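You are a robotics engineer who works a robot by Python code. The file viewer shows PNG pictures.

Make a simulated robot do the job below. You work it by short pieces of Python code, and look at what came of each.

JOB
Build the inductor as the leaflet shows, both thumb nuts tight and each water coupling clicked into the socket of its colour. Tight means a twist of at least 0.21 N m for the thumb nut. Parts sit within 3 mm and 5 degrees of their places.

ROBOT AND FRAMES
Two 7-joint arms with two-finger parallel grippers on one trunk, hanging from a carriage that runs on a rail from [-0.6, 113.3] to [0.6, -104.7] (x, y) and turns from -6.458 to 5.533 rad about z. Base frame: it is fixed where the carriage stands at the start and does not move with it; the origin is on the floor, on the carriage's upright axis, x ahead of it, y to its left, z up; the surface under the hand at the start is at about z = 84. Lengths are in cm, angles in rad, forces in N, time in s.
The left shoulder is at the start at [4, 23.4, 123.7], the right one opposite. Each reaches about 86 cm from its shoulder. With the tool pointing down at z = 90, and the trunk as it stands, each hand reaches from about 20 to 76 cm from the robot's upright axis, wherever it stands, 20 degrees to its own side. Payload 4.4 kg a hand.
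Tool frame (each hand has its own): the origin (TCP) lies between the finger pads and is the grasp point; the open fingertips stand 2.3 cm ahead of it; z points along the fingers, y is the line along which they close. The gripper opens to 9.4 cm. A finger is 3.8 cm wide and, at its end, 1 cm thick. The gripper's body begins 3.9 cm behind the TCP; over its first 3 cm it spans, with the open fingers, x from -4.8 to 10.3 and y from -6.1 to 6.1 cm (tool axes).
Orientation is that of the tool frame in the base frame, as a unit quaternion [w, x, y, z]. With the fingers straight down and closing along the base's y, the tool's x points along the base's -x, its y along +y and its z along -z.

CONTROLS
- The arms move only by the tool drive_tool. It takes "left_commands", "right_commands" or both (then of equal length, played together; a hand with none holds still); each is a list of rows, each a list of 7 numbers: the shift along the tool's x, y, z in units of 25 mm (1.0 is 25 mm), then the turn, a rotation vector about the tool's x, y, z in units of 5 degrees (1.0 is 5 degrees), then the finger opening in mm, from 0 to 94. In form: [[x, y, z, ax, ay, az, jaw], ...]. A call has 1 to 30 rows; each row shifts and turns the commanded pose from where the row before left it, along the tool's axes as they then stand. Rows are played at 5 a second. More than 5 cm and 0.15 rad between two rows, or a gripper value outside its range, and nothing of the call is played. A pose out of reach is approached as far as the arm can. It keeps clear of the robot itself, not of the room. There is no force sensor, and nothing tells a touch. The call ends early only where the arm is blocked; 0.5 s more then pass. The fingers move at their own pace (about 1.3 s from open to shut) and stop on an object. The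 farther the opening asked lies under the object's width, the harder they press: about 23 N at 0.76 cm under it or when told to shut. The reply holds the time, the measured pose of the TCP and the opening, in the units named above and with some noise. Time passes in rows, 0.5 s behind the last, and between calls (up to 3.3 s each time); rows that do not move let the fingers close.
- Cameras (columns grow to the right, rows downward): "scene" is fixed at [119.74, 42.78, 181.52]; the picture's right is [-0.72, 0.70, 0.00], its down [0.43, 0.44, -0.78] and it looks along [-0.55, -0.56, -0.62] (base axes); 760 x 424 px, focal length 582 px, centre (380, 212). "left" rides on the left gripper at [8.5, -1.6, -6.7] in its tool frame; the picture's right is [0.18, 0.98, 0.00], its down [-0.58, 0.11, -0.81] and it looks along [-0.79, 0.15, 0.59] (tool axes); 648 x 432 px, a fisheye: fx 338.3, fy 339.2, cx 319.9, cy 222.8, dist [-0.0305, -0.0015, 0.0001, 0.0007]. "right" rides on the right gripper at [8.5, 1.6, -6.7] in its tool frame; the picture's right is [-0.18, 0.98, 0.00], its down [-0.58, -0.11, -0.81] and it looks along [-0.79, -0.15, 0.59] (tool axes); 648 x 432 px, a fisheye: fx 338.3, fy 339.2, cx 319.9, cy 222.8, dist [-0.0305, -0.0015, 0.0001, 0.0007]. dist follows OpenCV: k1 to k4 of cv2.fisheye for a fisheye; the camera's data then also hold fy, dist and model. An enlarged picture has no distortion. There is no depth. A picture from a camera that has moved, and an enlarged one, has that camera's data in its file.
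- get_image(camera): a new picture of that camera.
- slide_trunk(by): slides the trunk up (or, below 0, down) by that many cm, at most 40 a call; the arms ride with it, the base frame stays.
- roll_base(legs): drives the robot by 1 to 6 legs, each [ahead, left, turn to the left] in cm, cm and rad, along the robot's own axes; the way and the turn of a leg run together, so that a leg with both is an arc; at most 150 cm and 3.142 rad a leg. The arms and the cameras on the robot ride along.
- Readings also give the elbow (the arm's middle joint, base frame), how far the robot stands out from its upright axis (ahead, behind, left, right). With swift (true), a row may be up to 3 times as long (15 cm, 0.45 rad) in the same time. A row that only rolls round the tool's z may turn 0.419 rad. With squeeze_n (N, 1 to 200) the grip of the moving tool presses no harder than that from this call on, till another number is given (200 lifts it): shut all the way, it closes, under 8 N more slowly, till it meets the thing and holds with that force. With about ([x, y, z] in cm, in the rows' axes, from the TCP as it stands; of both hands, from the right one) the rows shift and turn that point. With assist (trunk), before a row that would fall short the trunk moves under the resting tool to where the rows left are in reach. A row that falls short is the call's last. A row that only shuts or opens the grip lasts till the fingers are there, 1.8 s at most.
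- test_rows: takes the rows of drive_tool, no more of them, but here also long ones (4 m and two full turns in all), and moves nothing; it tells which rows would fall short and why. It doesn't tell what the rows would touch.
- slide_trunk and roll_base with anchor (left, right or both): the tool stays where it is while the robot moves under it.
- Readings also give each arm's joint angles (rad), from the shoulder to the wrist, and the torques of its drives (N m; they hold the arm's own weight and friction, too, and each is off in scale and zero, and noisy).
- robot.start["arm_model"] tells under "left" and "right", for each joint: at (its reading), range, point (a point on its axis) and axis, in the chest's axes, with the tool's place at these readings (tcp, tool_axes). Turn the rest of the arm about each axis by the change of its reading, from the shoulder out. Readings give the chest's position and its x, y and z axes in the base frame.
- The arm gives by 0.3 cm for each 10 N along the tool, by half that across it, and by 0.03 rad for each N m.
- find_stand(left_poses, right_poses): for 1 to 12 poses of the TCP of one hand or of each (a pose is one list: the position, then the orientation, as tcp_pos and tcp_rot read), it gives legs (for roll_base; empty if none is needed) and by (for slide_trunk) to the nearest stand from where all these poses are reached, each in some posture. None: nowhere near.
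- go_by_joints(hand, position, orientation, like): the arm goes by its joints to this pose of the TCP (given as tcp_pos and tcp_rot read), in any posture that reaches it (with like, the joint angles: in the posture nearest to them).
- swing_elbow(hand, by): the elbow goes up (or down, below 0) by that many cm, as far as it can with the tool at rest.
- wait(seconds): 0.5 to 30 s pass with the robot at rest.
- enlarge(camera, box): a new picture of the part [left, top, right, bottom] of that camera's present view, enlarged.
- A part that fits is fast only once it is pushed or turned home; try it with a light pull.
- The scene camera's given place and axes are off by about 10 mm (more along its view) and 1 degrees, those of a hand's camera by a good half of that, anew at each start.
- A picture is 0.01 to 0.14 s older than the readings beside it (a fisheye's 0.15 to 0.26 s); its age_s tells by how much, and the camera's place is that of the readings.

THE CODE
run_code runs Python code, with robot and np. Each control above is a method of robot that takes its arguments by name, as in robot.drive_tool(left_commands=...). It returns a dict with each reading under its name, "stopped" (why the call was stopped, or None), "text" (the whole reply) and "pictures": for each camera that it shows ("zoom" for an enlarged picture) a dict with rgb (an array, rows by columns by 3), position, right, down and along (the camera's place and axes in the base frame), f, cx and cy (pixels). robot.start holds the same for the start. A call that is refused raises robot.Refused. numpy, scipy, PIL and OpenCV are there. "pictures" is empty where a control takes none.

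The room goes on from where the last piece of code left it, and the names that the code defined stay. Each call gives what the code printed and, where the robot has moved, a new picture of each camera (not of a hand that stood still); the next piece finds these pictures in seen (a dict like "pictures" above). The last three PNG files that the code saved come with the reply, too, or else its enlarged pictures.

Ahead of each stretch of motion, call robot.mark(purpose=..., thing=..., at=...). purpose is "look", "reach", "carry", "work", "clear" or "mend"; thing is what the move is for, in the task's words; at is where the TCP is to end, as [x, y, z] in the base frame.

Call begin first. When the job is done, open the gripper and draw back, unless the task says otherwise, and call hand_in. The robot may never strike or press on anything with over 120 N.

Request:
begin()

```text
The code runs in /workdir/runs/start0.
time_s: 0.0
left_tcp_pos: [56.96, 6.21, 113.05]
left_tcp_rot: [0.0, 0.0, 1.0, -0.001]
left_finger_gap: 9.41
left_joint angles: [1.325, 0.274, -1.025, 1.485, 1.265, -2.011, 1.075]
left_joint torques: [24.77, 0.2, 12.37, 2.96, 0.01, -0.13, -0.1]
left_elbow: [40.02, 31.2, 116.37]
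right_tcp_pos: [34.58, -35.7, 109.95]
right_tcp_rot: [0.0, 0.0, 1.0, -0.001]
right_finger_gap: 9.41
right_joint angles: [0.649, 1.251, -0.433, 2.349, 1.553, -1.918, 0.941]
right_joint torques: [9.82, 9.99, 6.37, 0.04, 0.16, -0.19, 0.06]
right_elbow: [13.86, -58.38, 115.09]
trunk travel left (down, up): [-37.4, 39.6]
robot x, y, heading: [0.1, -0.16, -0.001]
stands out: [62.1, 9.4, 39.1, 66.6]
chest position: [0.0, -0.05, 123.74]
chest axes: [[1.0, 0.0, 0.0], [0.0, 1.0, 0.0], [0.0, 0.0, 1.0]]
at 0 s; pictures: scene, right, left
```

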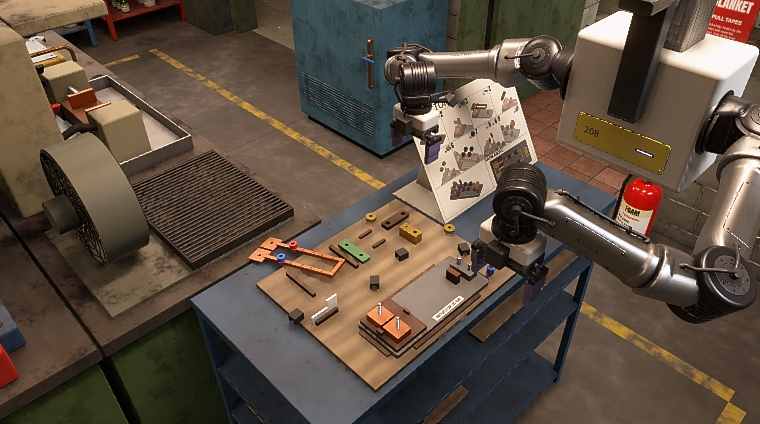

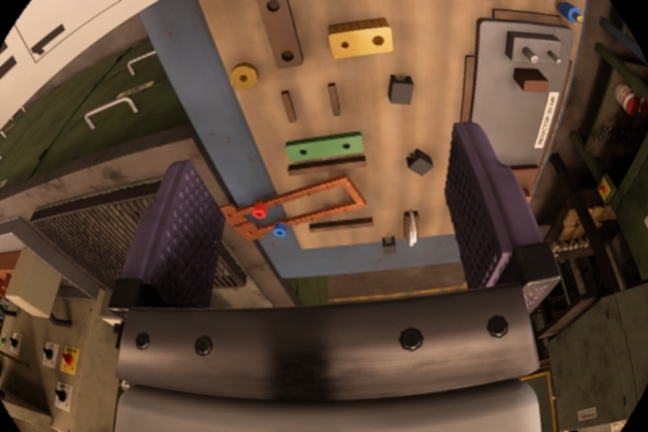

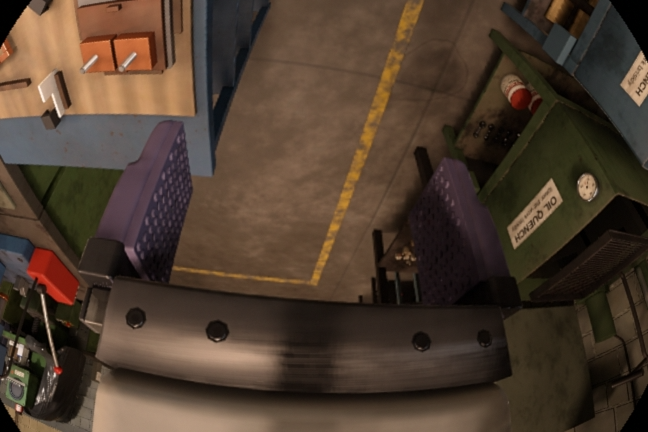

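```python
from PIL import Image
import json
print(robot.start.keys())
print(robot.start['text'])
print(robot.start['arm_model'])
for k,v in robot.start['pictures'].items():
    print(k,{a:(b if a!='rgb' else b.shape) for a,b in v.items()})
r=robot.enlarge(camera='scene',box=[410,70,550,230])
print(r['text'])
z=r['pictures']['zoom'];print({a:(b if a!='rgb' else b.shape) for a,b in z.items()})
Image.fromarray(z['rgb']).save('leaf.png')
r=robot.enlarge(camera='scene',box=[240,195,510,395])
z=r['pictures']['zoom'];print({a:(b if a!='rgb' else b.shape) for a,b in z.items()})
Image.fromarray(z['rgb']).save('parts.png')
```

```text
dict_keys(['stopped', 'text', 'time_s', 'left_tcp_pos', 'left_tcp_rot', 'left_finger_gap', 'left_joint angles', 'left_joint torques', 'left_elbow', 'right_tcp_pos', 'right_tcp_rot', 'right_finger_gap', 'right_joint angles', 'right_joint torques', 'right_elbow', 'trunk travel left (down, up)', 'robot x, y, heading', 'stands out', 'chest position', 'chest axes', 'pictures', 'arm_model'])
time_s: 0.0
left_tcp_pos: [56.96, 6.21, 113.05]
left_tcp_rot: [0.0, 0.0, 1.0, -0.001]
left_finger_gap: 9.41
left_joint angles: [1.325, 0.274, -1.025, 1.485, 1.265, -2.011, 1.075]
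left_joint torques: [24.77, 0.2, 12.37, 2.96, 0.01, -0.13, -0.1]
left_elbow: [40.02, 31.2, 116.37]
right_tcp_pos: [34.58, -35.7, 109.95]
right_tcp_rot: [0.0, 0.0, 1.0, -0.001]
right_finger_gap: 9.41
right_joint angles: [0.649, 1.251, -0.433, 2.349, 1.553, -1.918, 0.941]
right_joint torques: [9.82, 9.99, 6.37, 0.04, 0.16, -0.19, 0.06]
right_elbow: [13.86, -58.38, 115.09]
trunk travel left (down, up): [-37.4, 39.6]
robot x, y, heading: [0.1, -0.16, -0.001]
stands out: [62.1, 9.4, 39.1, 66.6]
chest position: [0.0, -0.05, 123.74]
chest axes: [[1.0, 0.0, 0.0], [0.0, 1.0, 0.0], [0.0, 0.0, 1.0]]
{'left': {'at': [1.32436, 0.27471, -1.02486, 1.4851, 1.26536, -2.0101, 1.07582], 'range': [[-1.15192, 2.96706], [-0.40143, 2.56563], [-2.56563, 2.56563], [0.03491, 2.51327], [-2.86234, 2.86234], [-2.00713, 2.00713], [-3.00197, 3.00197]], 'point': [[4.0, 16.14, 0.0], [4.0, 23.43, 0.0], [14.49, 26.48, -2.64], [40.06, 31.02, -7.39], [47.35, 23.79, -3.82], [56.87, 6.16, 5.6], [56.87, 6.16, 0.1]], 'axis': [[0.0, -1.0, 0.0], [0.2439, 0.0, 0.9698], [-0.9334, -0.2712, 0.2348], [-0.0719, -0.4997, -0.8632], [-0.43, 0.7964, -0.4252], [-0.8799, -0.4751, -0.0001], [0.0, -0.0001, 1.0]], 'slides': [False, False, False, False, False, False, False], 'tcp': [56.87, 6.16, -10.6], 'tool_axes': [[-1.0, -0.0001, 0.0], [-0.0001, 1.0, 0.0001], [0.0, 0.0001, -1.0]]}, 'right': {'at': [0.64944, 1.25158, -0.43354, 2.34886, 1.55264, -1.91864, 0.94056], 'range': [[-1.15192, 2.96706], [-0.40143, 2.56563], [-2.56563, 2.56563], [0.03491, 2.51327], [-2.86234, 2.86234], [-2.00713, 2.00713], [-3.00197, 3.00197]], 'point': [[4.0, -16.14, 0.0], [4.0, -23.44, 0.0], [6.13, -34.1, -2.81], [14.12, -58.58, -8.64], [22.42, -52.49, -5.14], [34.67, -35.66, 2.38], [34.68, -35.67, -3.12]], 'axis': [[0.0, -1.0, 0.0], [-0.7964, 0.0, -0.6047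], [0.1898, -0.9495, -0.2499], [-0.1865, -0.2848, 0.9403], [0.5534, 0.7603, 0.3401], [0.8083, -0.5888, 0.0013], [0.0006, -0.0014, -1.0]], 'slides': [False, False, False, False, False, False, False], 'tcp': [34.68, -35.68, -13.82], 'tool_axes': [[-1.0, -0.0007, -0.0006], [-0.0007, 1.0, -0.0014], [0.0006, -0.0014, -1.0]]}}
scene {'position': array([119.74,  42.78, 181.52]), 'right': array([-0.7167,  0.6974,  0.    ]), 'down': array([ 0.433 ,  0.4449, -0.7839]), 'along': array([-0.5467, -0.5618, -0.6208]), 'f': 582.5, 'cx': 380.0, 'cy': 212.0, 'age_s': 0.065, 'rgb': (424, 760, 3)}
right {'position': array([ 26.09, -34.18, 116.59]), 'right': array([ 1.844e-01,  9.828e-01, -9.000e-04]), 'down': array([ 0.5822, -0.1086,  0.8057]), 'along': array([ 0.7918, -0.1491, -0.5923]), 'f': 338.3, 'cx': 319.9, 'cy': 222.8, 'fy': 339.2, 'dist': array([-0.0305, -0.0015,  0.0001,  0.0007]), 'model': 'fisheye', 'age_s': 0.171, 'rgb': (432, 648, 3)}
left {'position': array([ 48.35,   4.68, 120.02]), 'right': array([-1.836e-01,  9.830e-01, -2.000e-04]), 'down': array([0.5804, 0.1086, 0.807 ]), 'along': array([ 0.7933,  0.1481, -0.5905]), 'f': 338.3, 'cx': 319.9, 'cy': 222.8, 'fy': 339.2, 'dist': array([-0.0305, -0.0015,  0.0001,  0.0007]), 'model': 'fisheye', 'age_s': 0.181, 'rgb': (432, 648, 3)}
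2.65 times; it has an f, cx and cy of its own
{'position': array([119.74,  42.78, 181.52]), 'right': array([-0.7167,  0.6974,  0.    ]), 'down': array([ 0.433 ,  0.4449, -0.7839]), 'along': array([-0.5467, -0.5618, -0.6208]), 'f': 1543.5, 'cx': 115.0, 'cy': 376.3, 'age_s': 0.065, 'rgb': (424, 760, 3)}
{'position': array([119.74,  42.78, 181.52]), 'right': array([-0.7167,  0.6974,  0.    ]), 'down': array([ 0.433 ,  0.4449, -0.7839]), 'along': array([-0.5467, -0.5618, -0.6208]), 'f': 1234.8, 'cx': 390.6, 'cy': 36.0, 'age_s': 0.065, 'rgb': (424, 760, 3)}
at 0 s; pictures: leaf.png, parts.png
```

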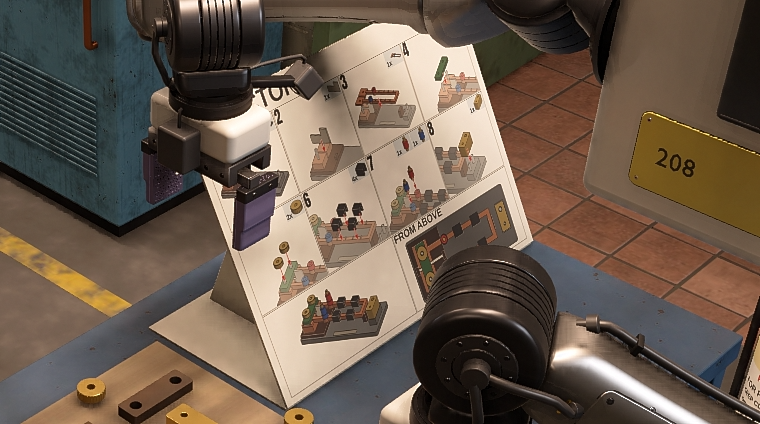

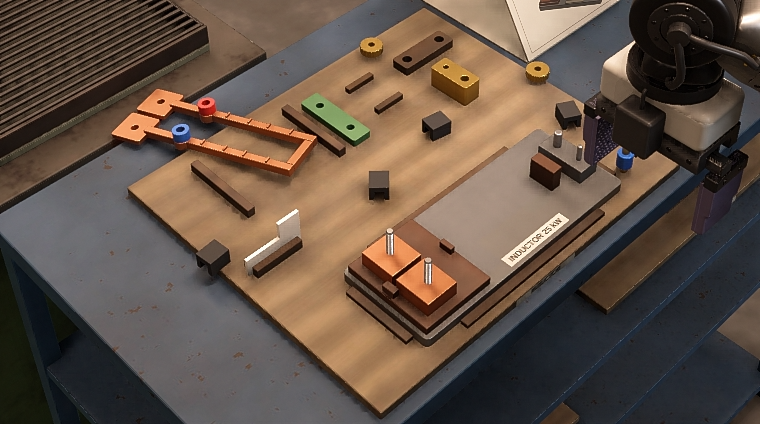

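```python
import cv2
def zoom(cam,box,name=None,up=1):
    r=robot.enlarge(camera=cam,box=box)
    z=r['pictures']['zoom']
    if name:
        im=Image.fromarray(z['rgb'])
        if up!=1: im=im.resize((int(im.width*up),int(im.height*up)),Image.LANCZOS)
        im.save(name)
    return z
zoom('scene',[420,78,530,140],'a.png',2)
zoom('scene',[420,120,540,187],'b.png',2)
zoom('scene',[430,155,540,222],'c.png',2)
```

```text
at 0 s; pictures: a.png, b.png, c.png
```

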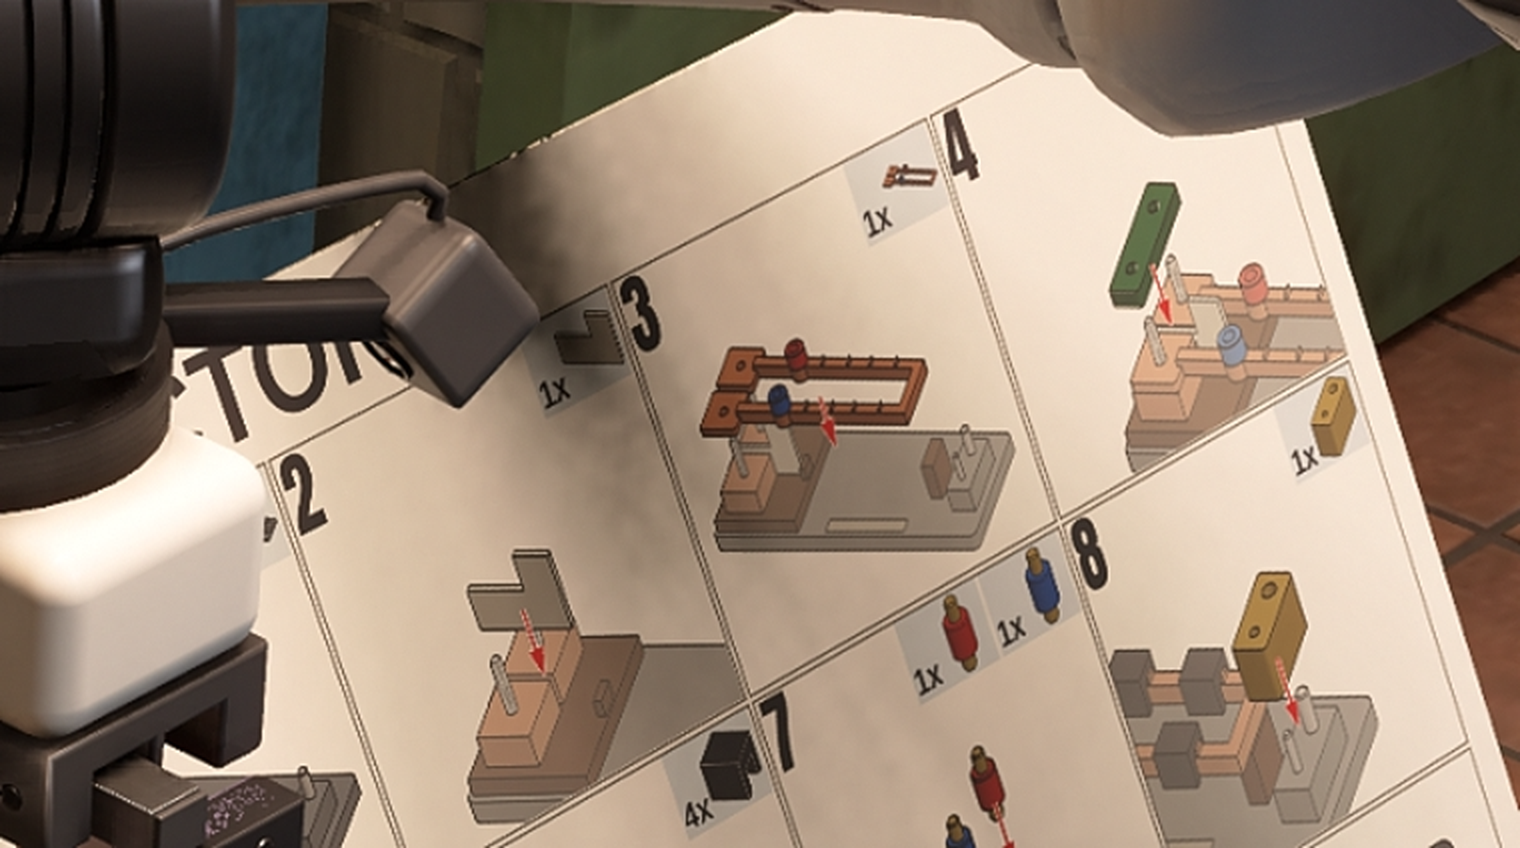

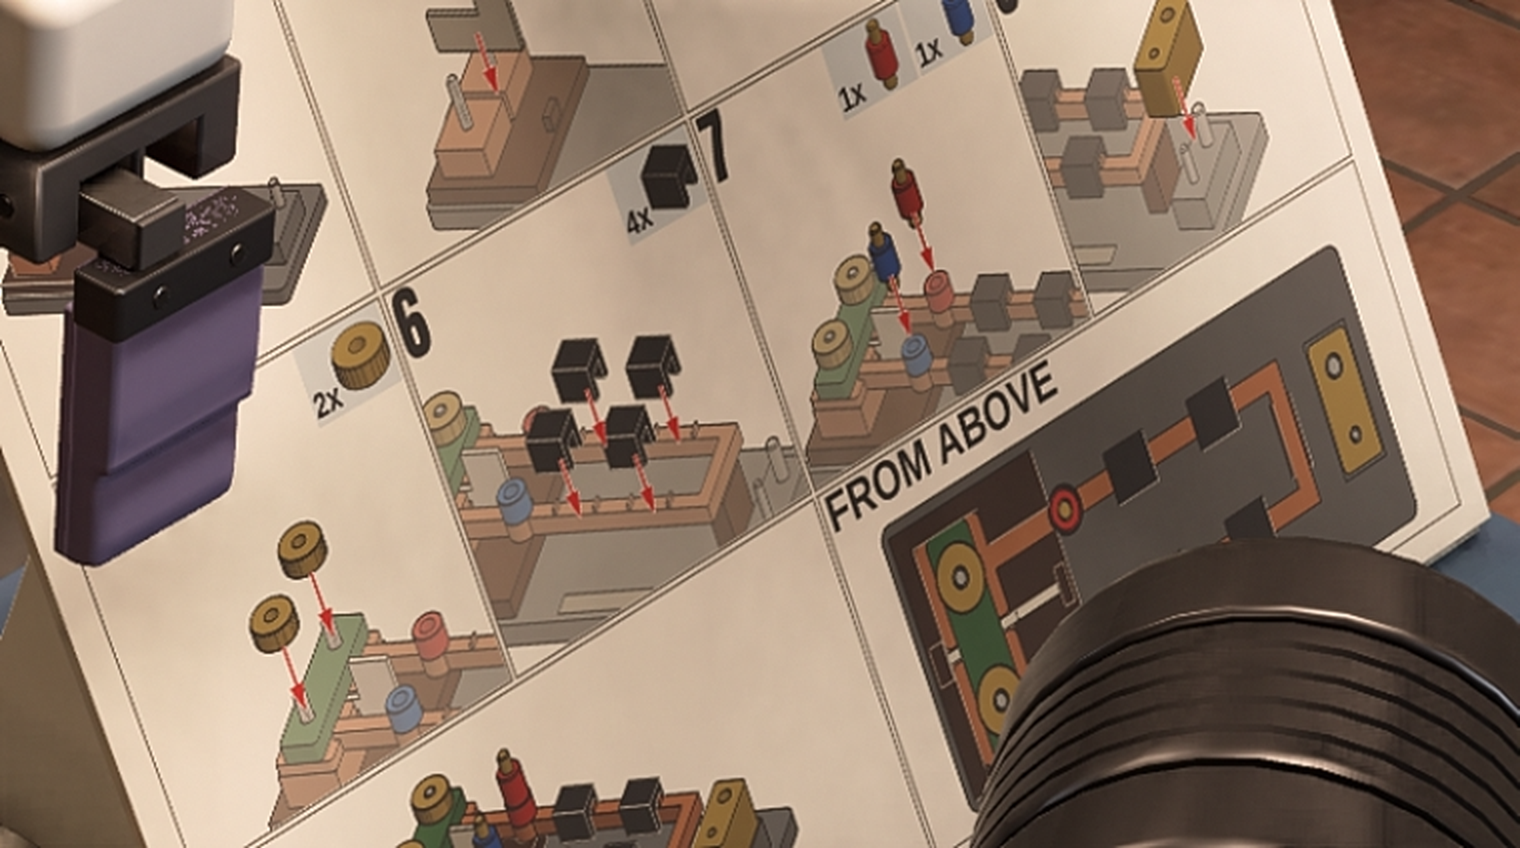

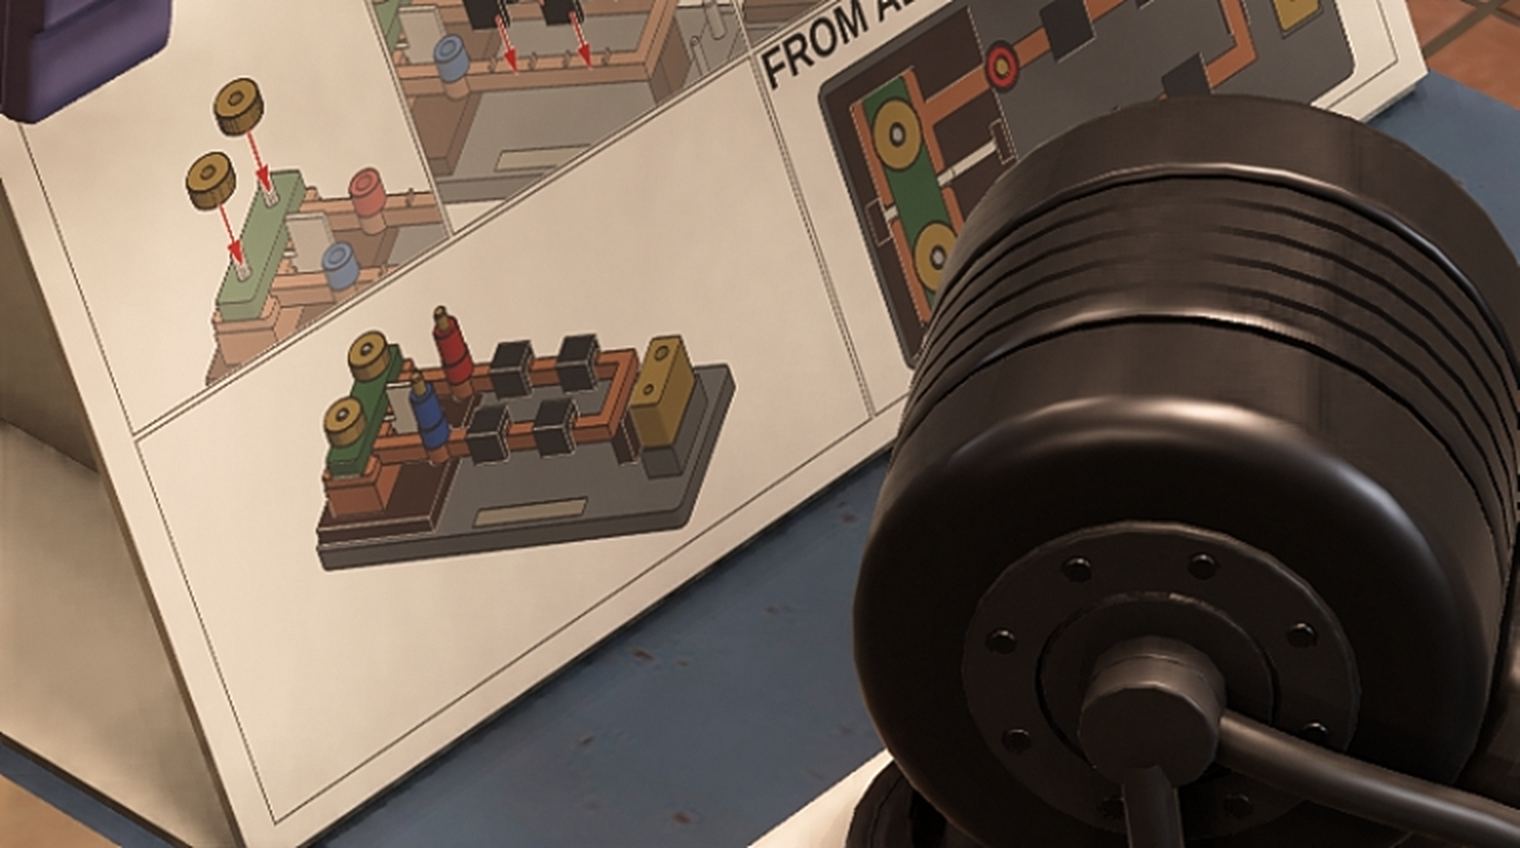

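```python
zoom('scene',[240,225,365,295],'a.png',2)
zoom('scene',[335,200,460,270],'b.png',2)
zoom('scene',[280,275,410,348],'c.png',2)
```

```text
at 0 s; pictures: a.png, b.png, c.png
```

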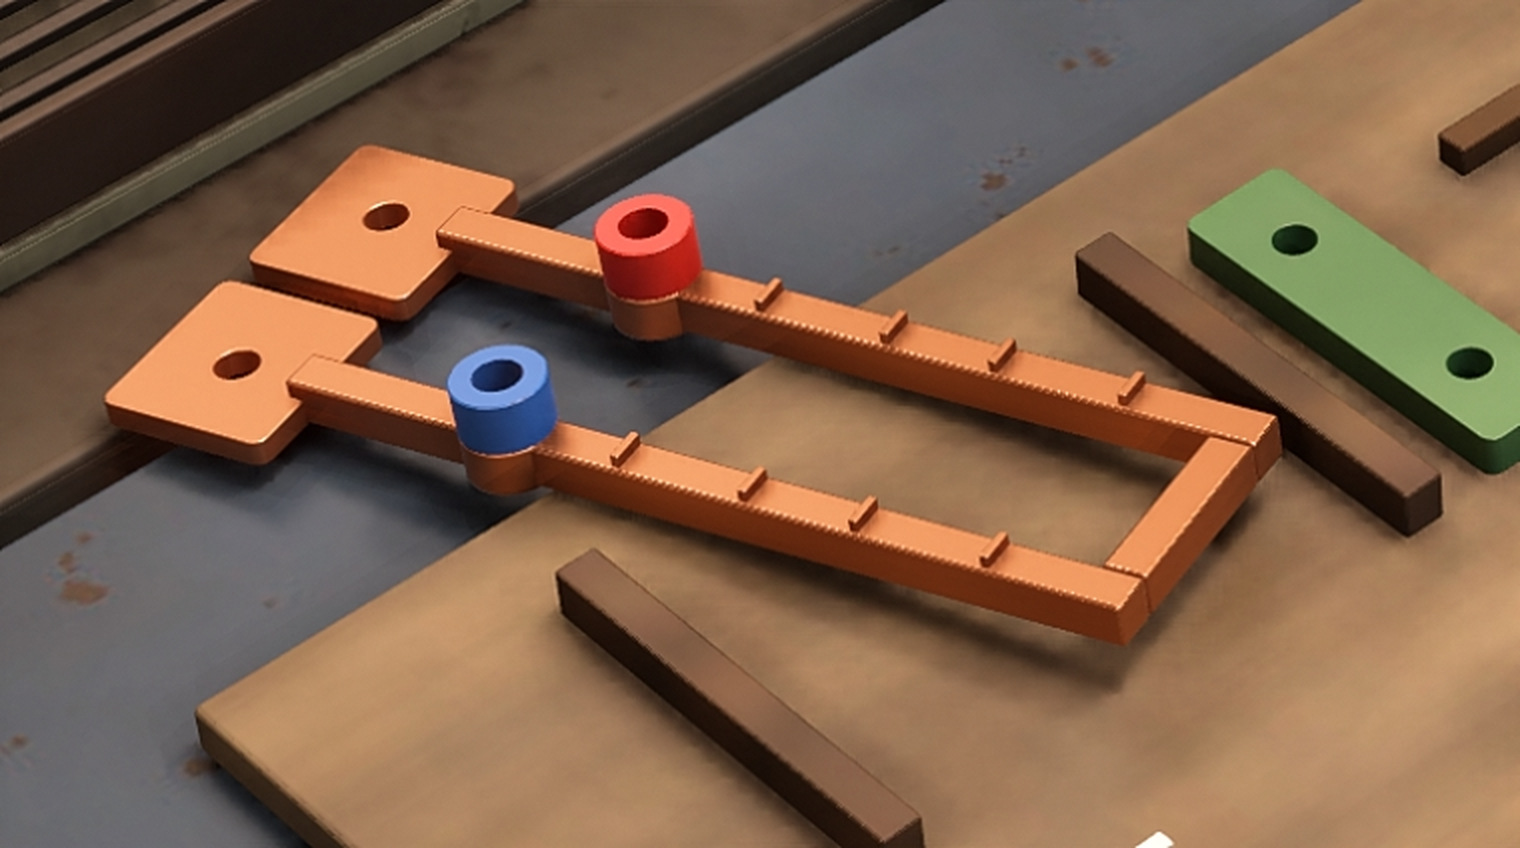

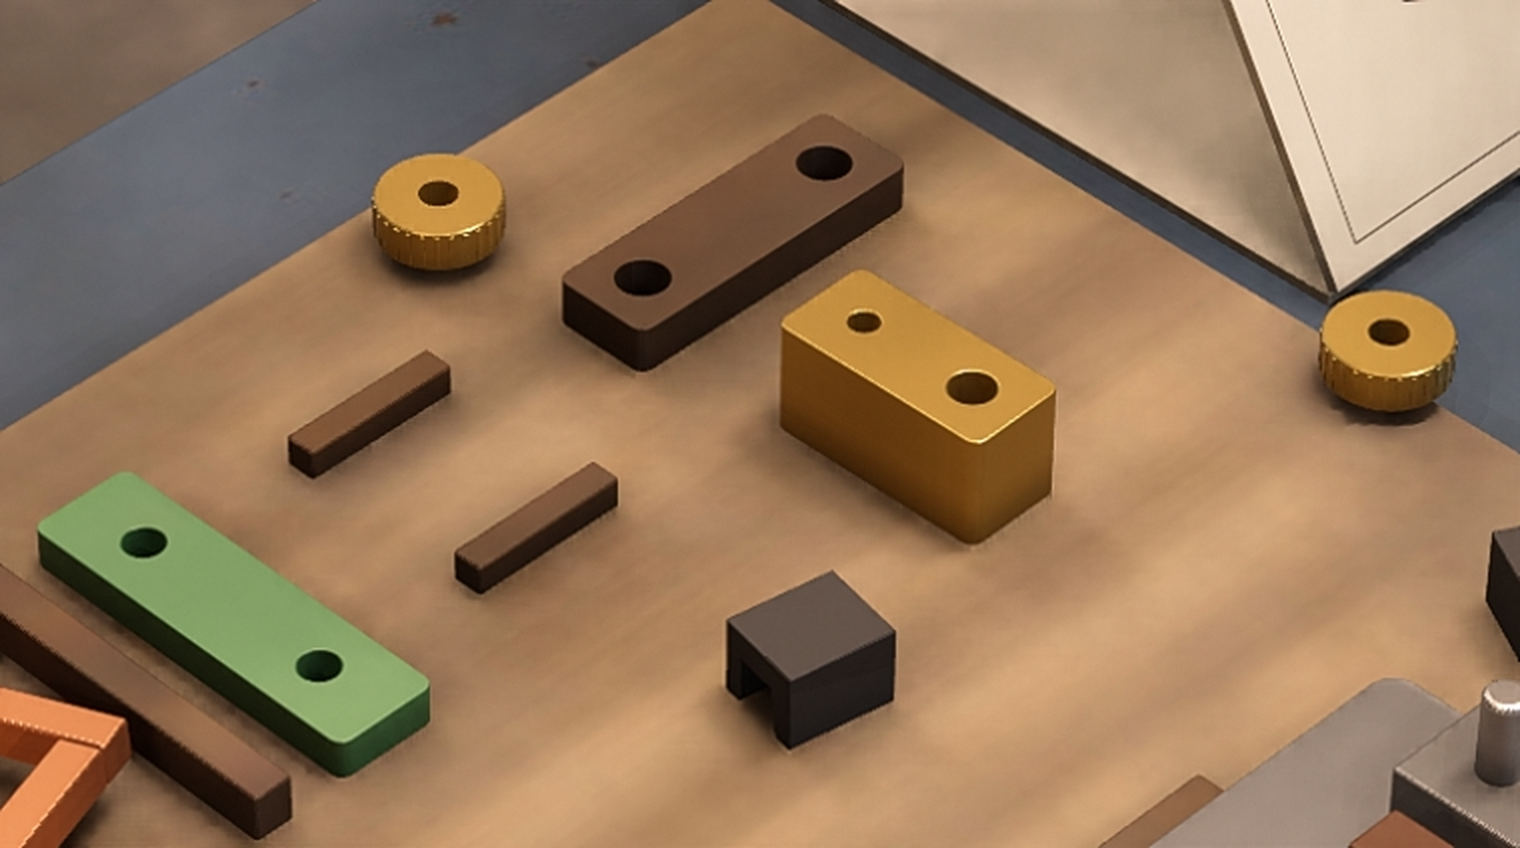

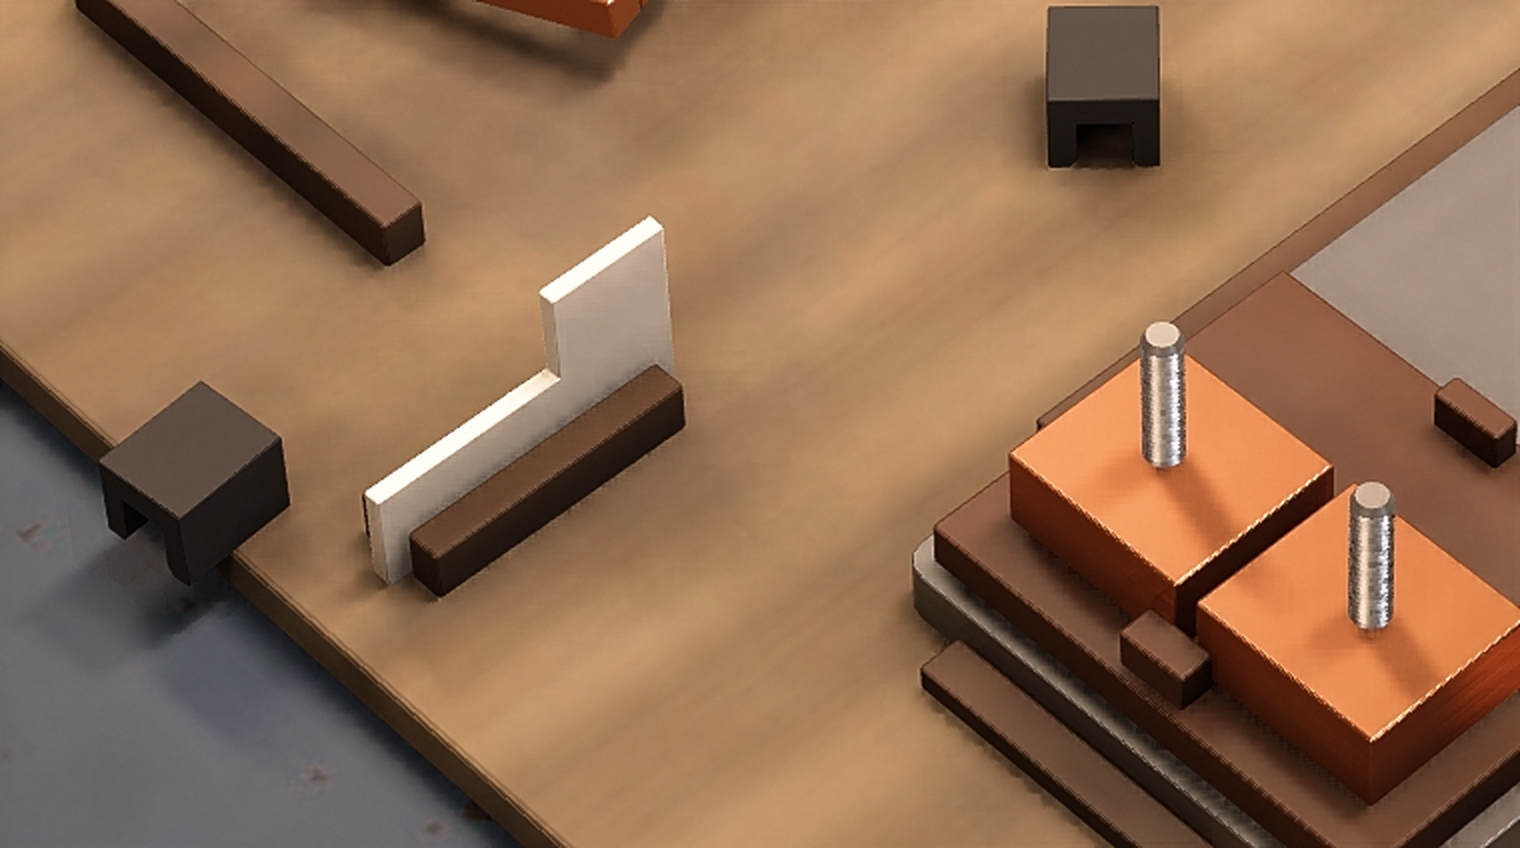

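```python
zoom('scene',[350,285,475,355],'a.png',2)
zoom('scene',[410,225,535,295],'b.png',2)
zoom('right',[200,0,600,267],'c.png',2)
```

```text
at 0 s; pictures: a.png, b.png, c.png
```

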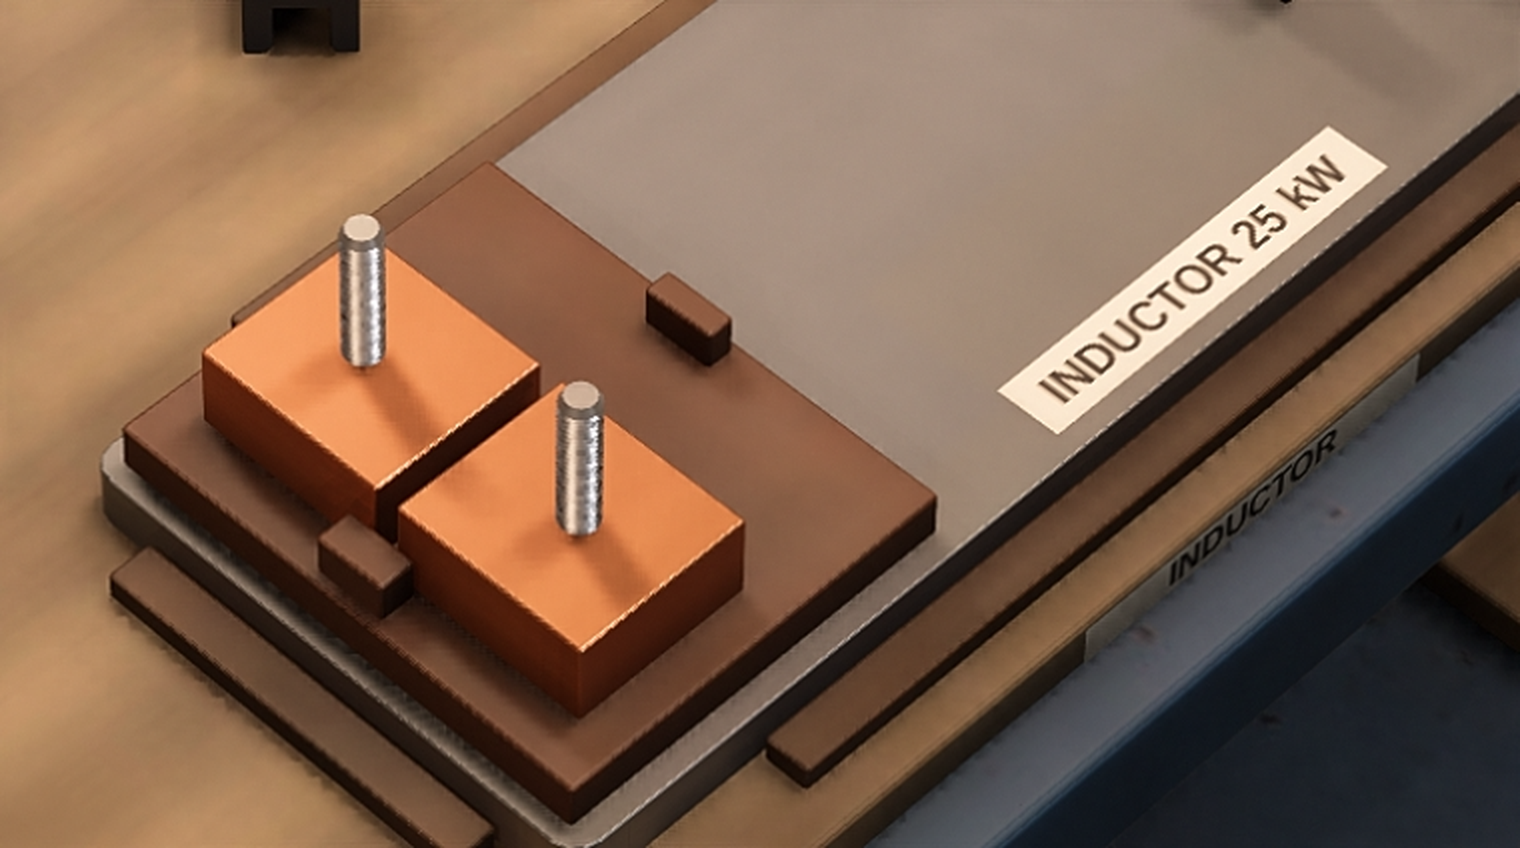

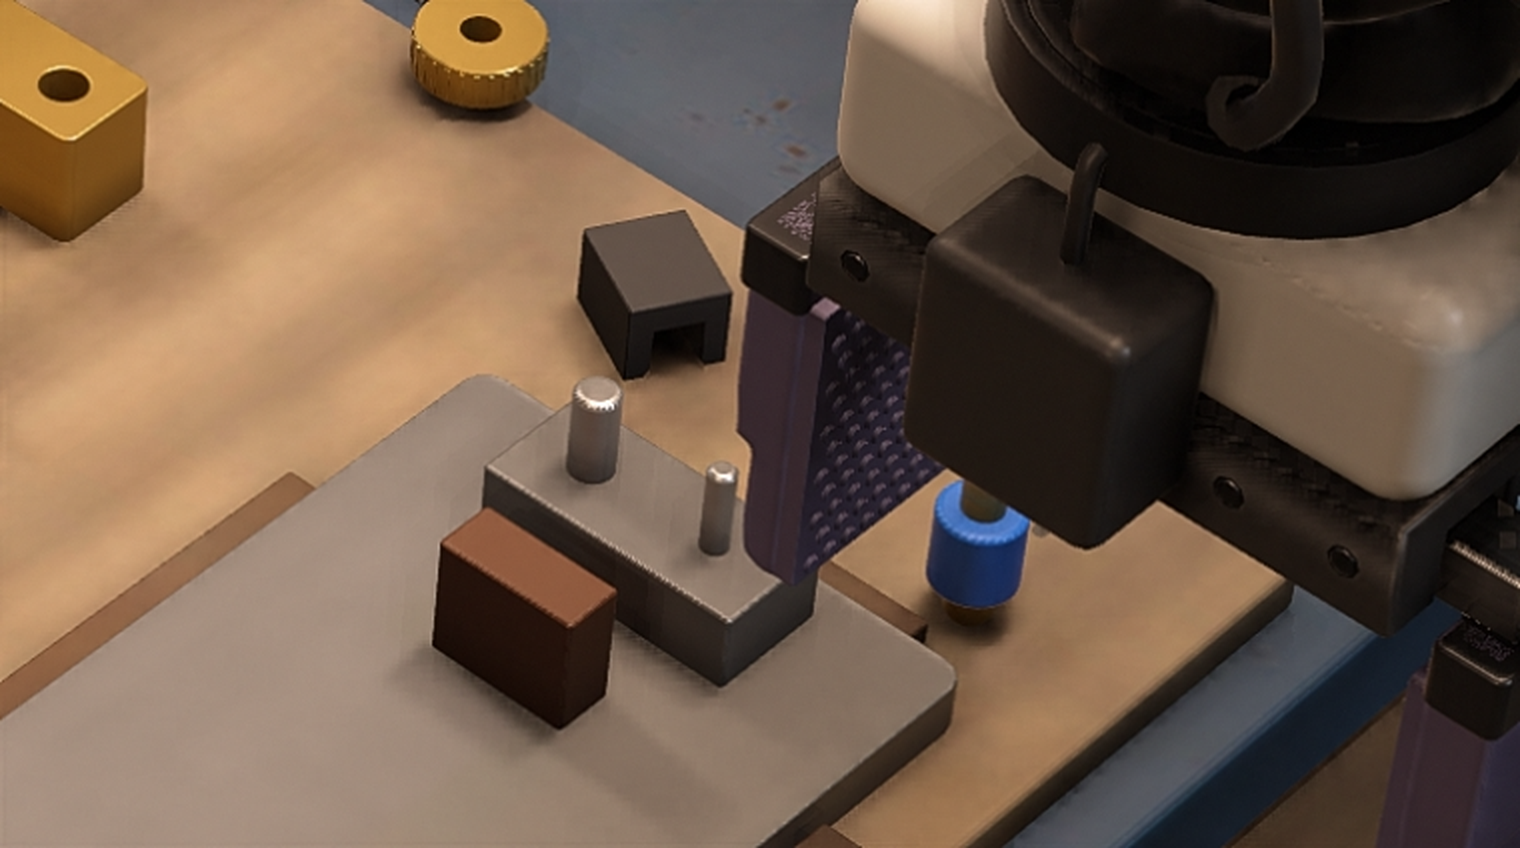

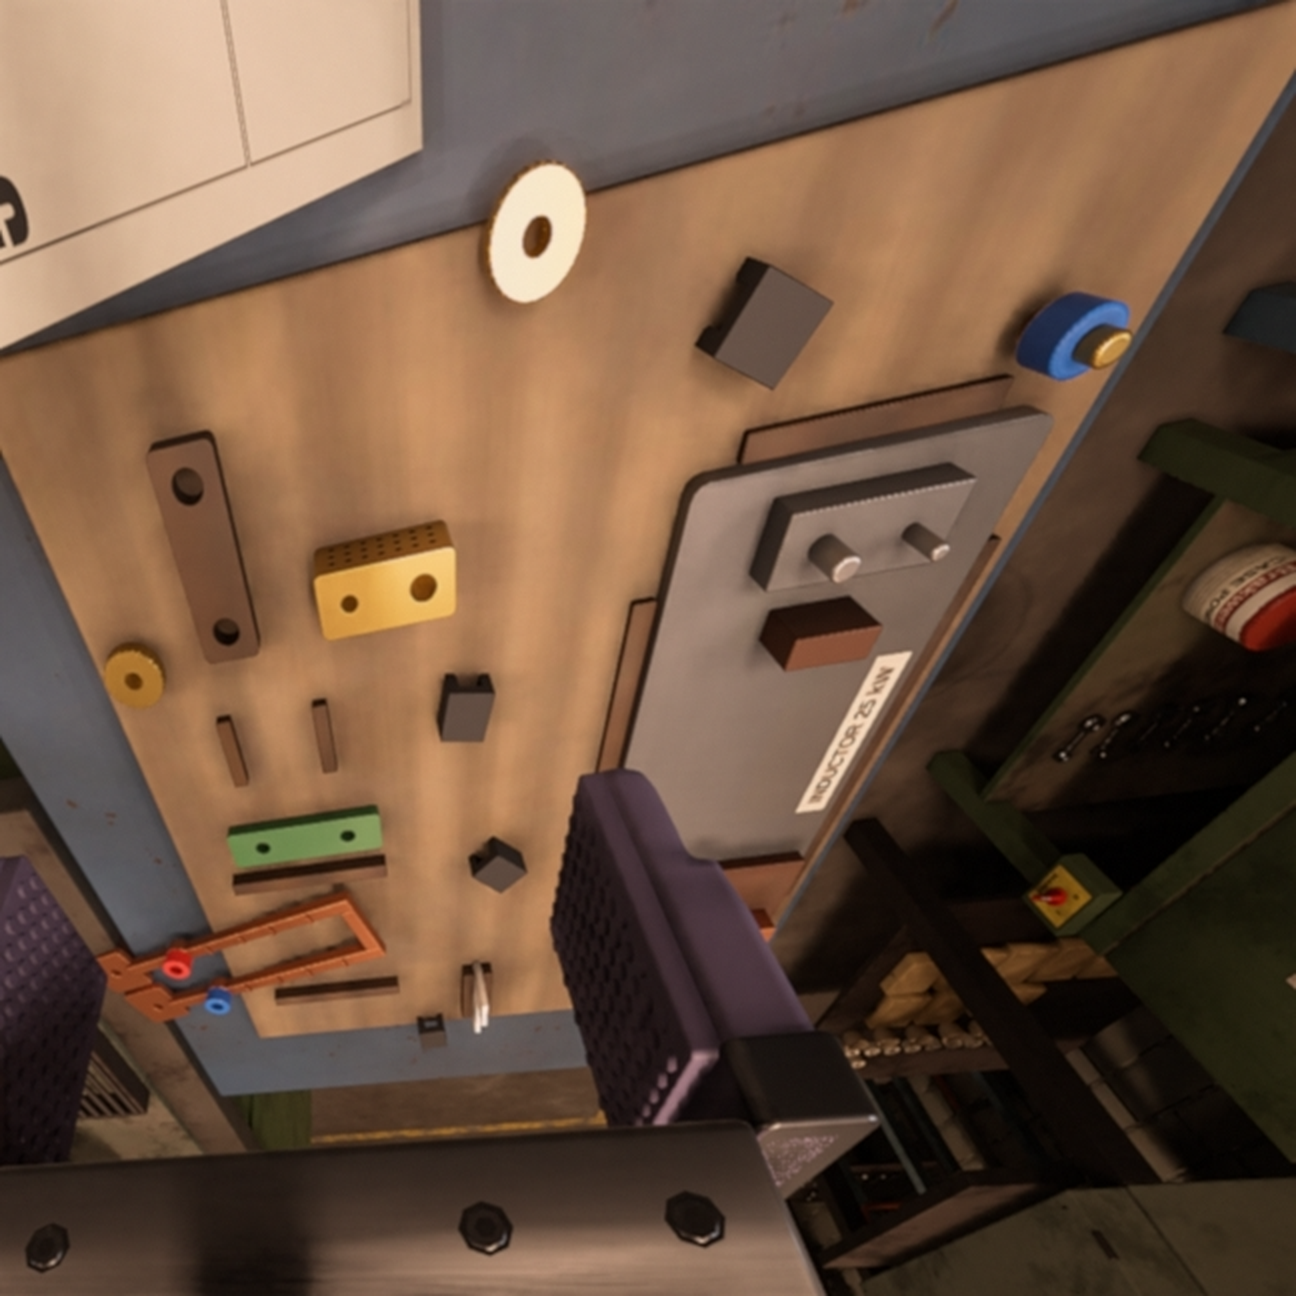

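```python
z=zoom('left',[0,0,260,200],'a.png',1.6);print({a:(b if a!='rgb' else b.shape) for a,b in z.items()})
z=zoom('right',[100,0,360,260],'b.png',1.6);print({a:(b if a!='rgb' else b.shape) for a,b in z.items()})
z=zoom('right',[420,0,648,228],'c.png',1.6);print({a:(b if a!='rgb' else b.shape) for a,b in z.items()})
```

```text
{'position': array([ 48.35,   4.68, 120.02]), 'right': array([-1.836e-01,  9.830e-01, -2.000e-04]), 'down': array([0.5804, 0.1086, 0.807 ]), 'along': array([ 0.7933,  0.1481, -0.5905]), 'f': 312.1, 'cx': 669.0, 'cy': 669.0, 'age_s': 0.181, 'rgb': (648, 648, 3)}
{'position': array([ 26.09, -34.18, 116.59]), 'right': array([ 1.844e-01,  9.828e-01, -9.000e-04]), 'down': array([ 0.5822, -0.1086,  0.8057]), 'along': array([ 0.7918, -0.1491, -0.5923]), 'f': 574.2, 'cx': 565.8, 'cy': 572.0, 'age_s': 0.171, 'rgb': (648, 648, 3)}
{'position': array([ 26.09, -34.18, 116.59]), 'right': array([ 1.844e-01,  9.828e-01, -9.000e-04]), 'down': array([ 0.5822, -0.1086,  0.8057]), 'along': array([ 0.7918, -0.1491, -0.5923]), 'f': 298.8, 'cx': 7.2, 'cy': 640.5, 'age_s': 0.171, 'rgb': (648, 648, 3)}
at 0 s; pictures: a.png, b.png, c.png
```

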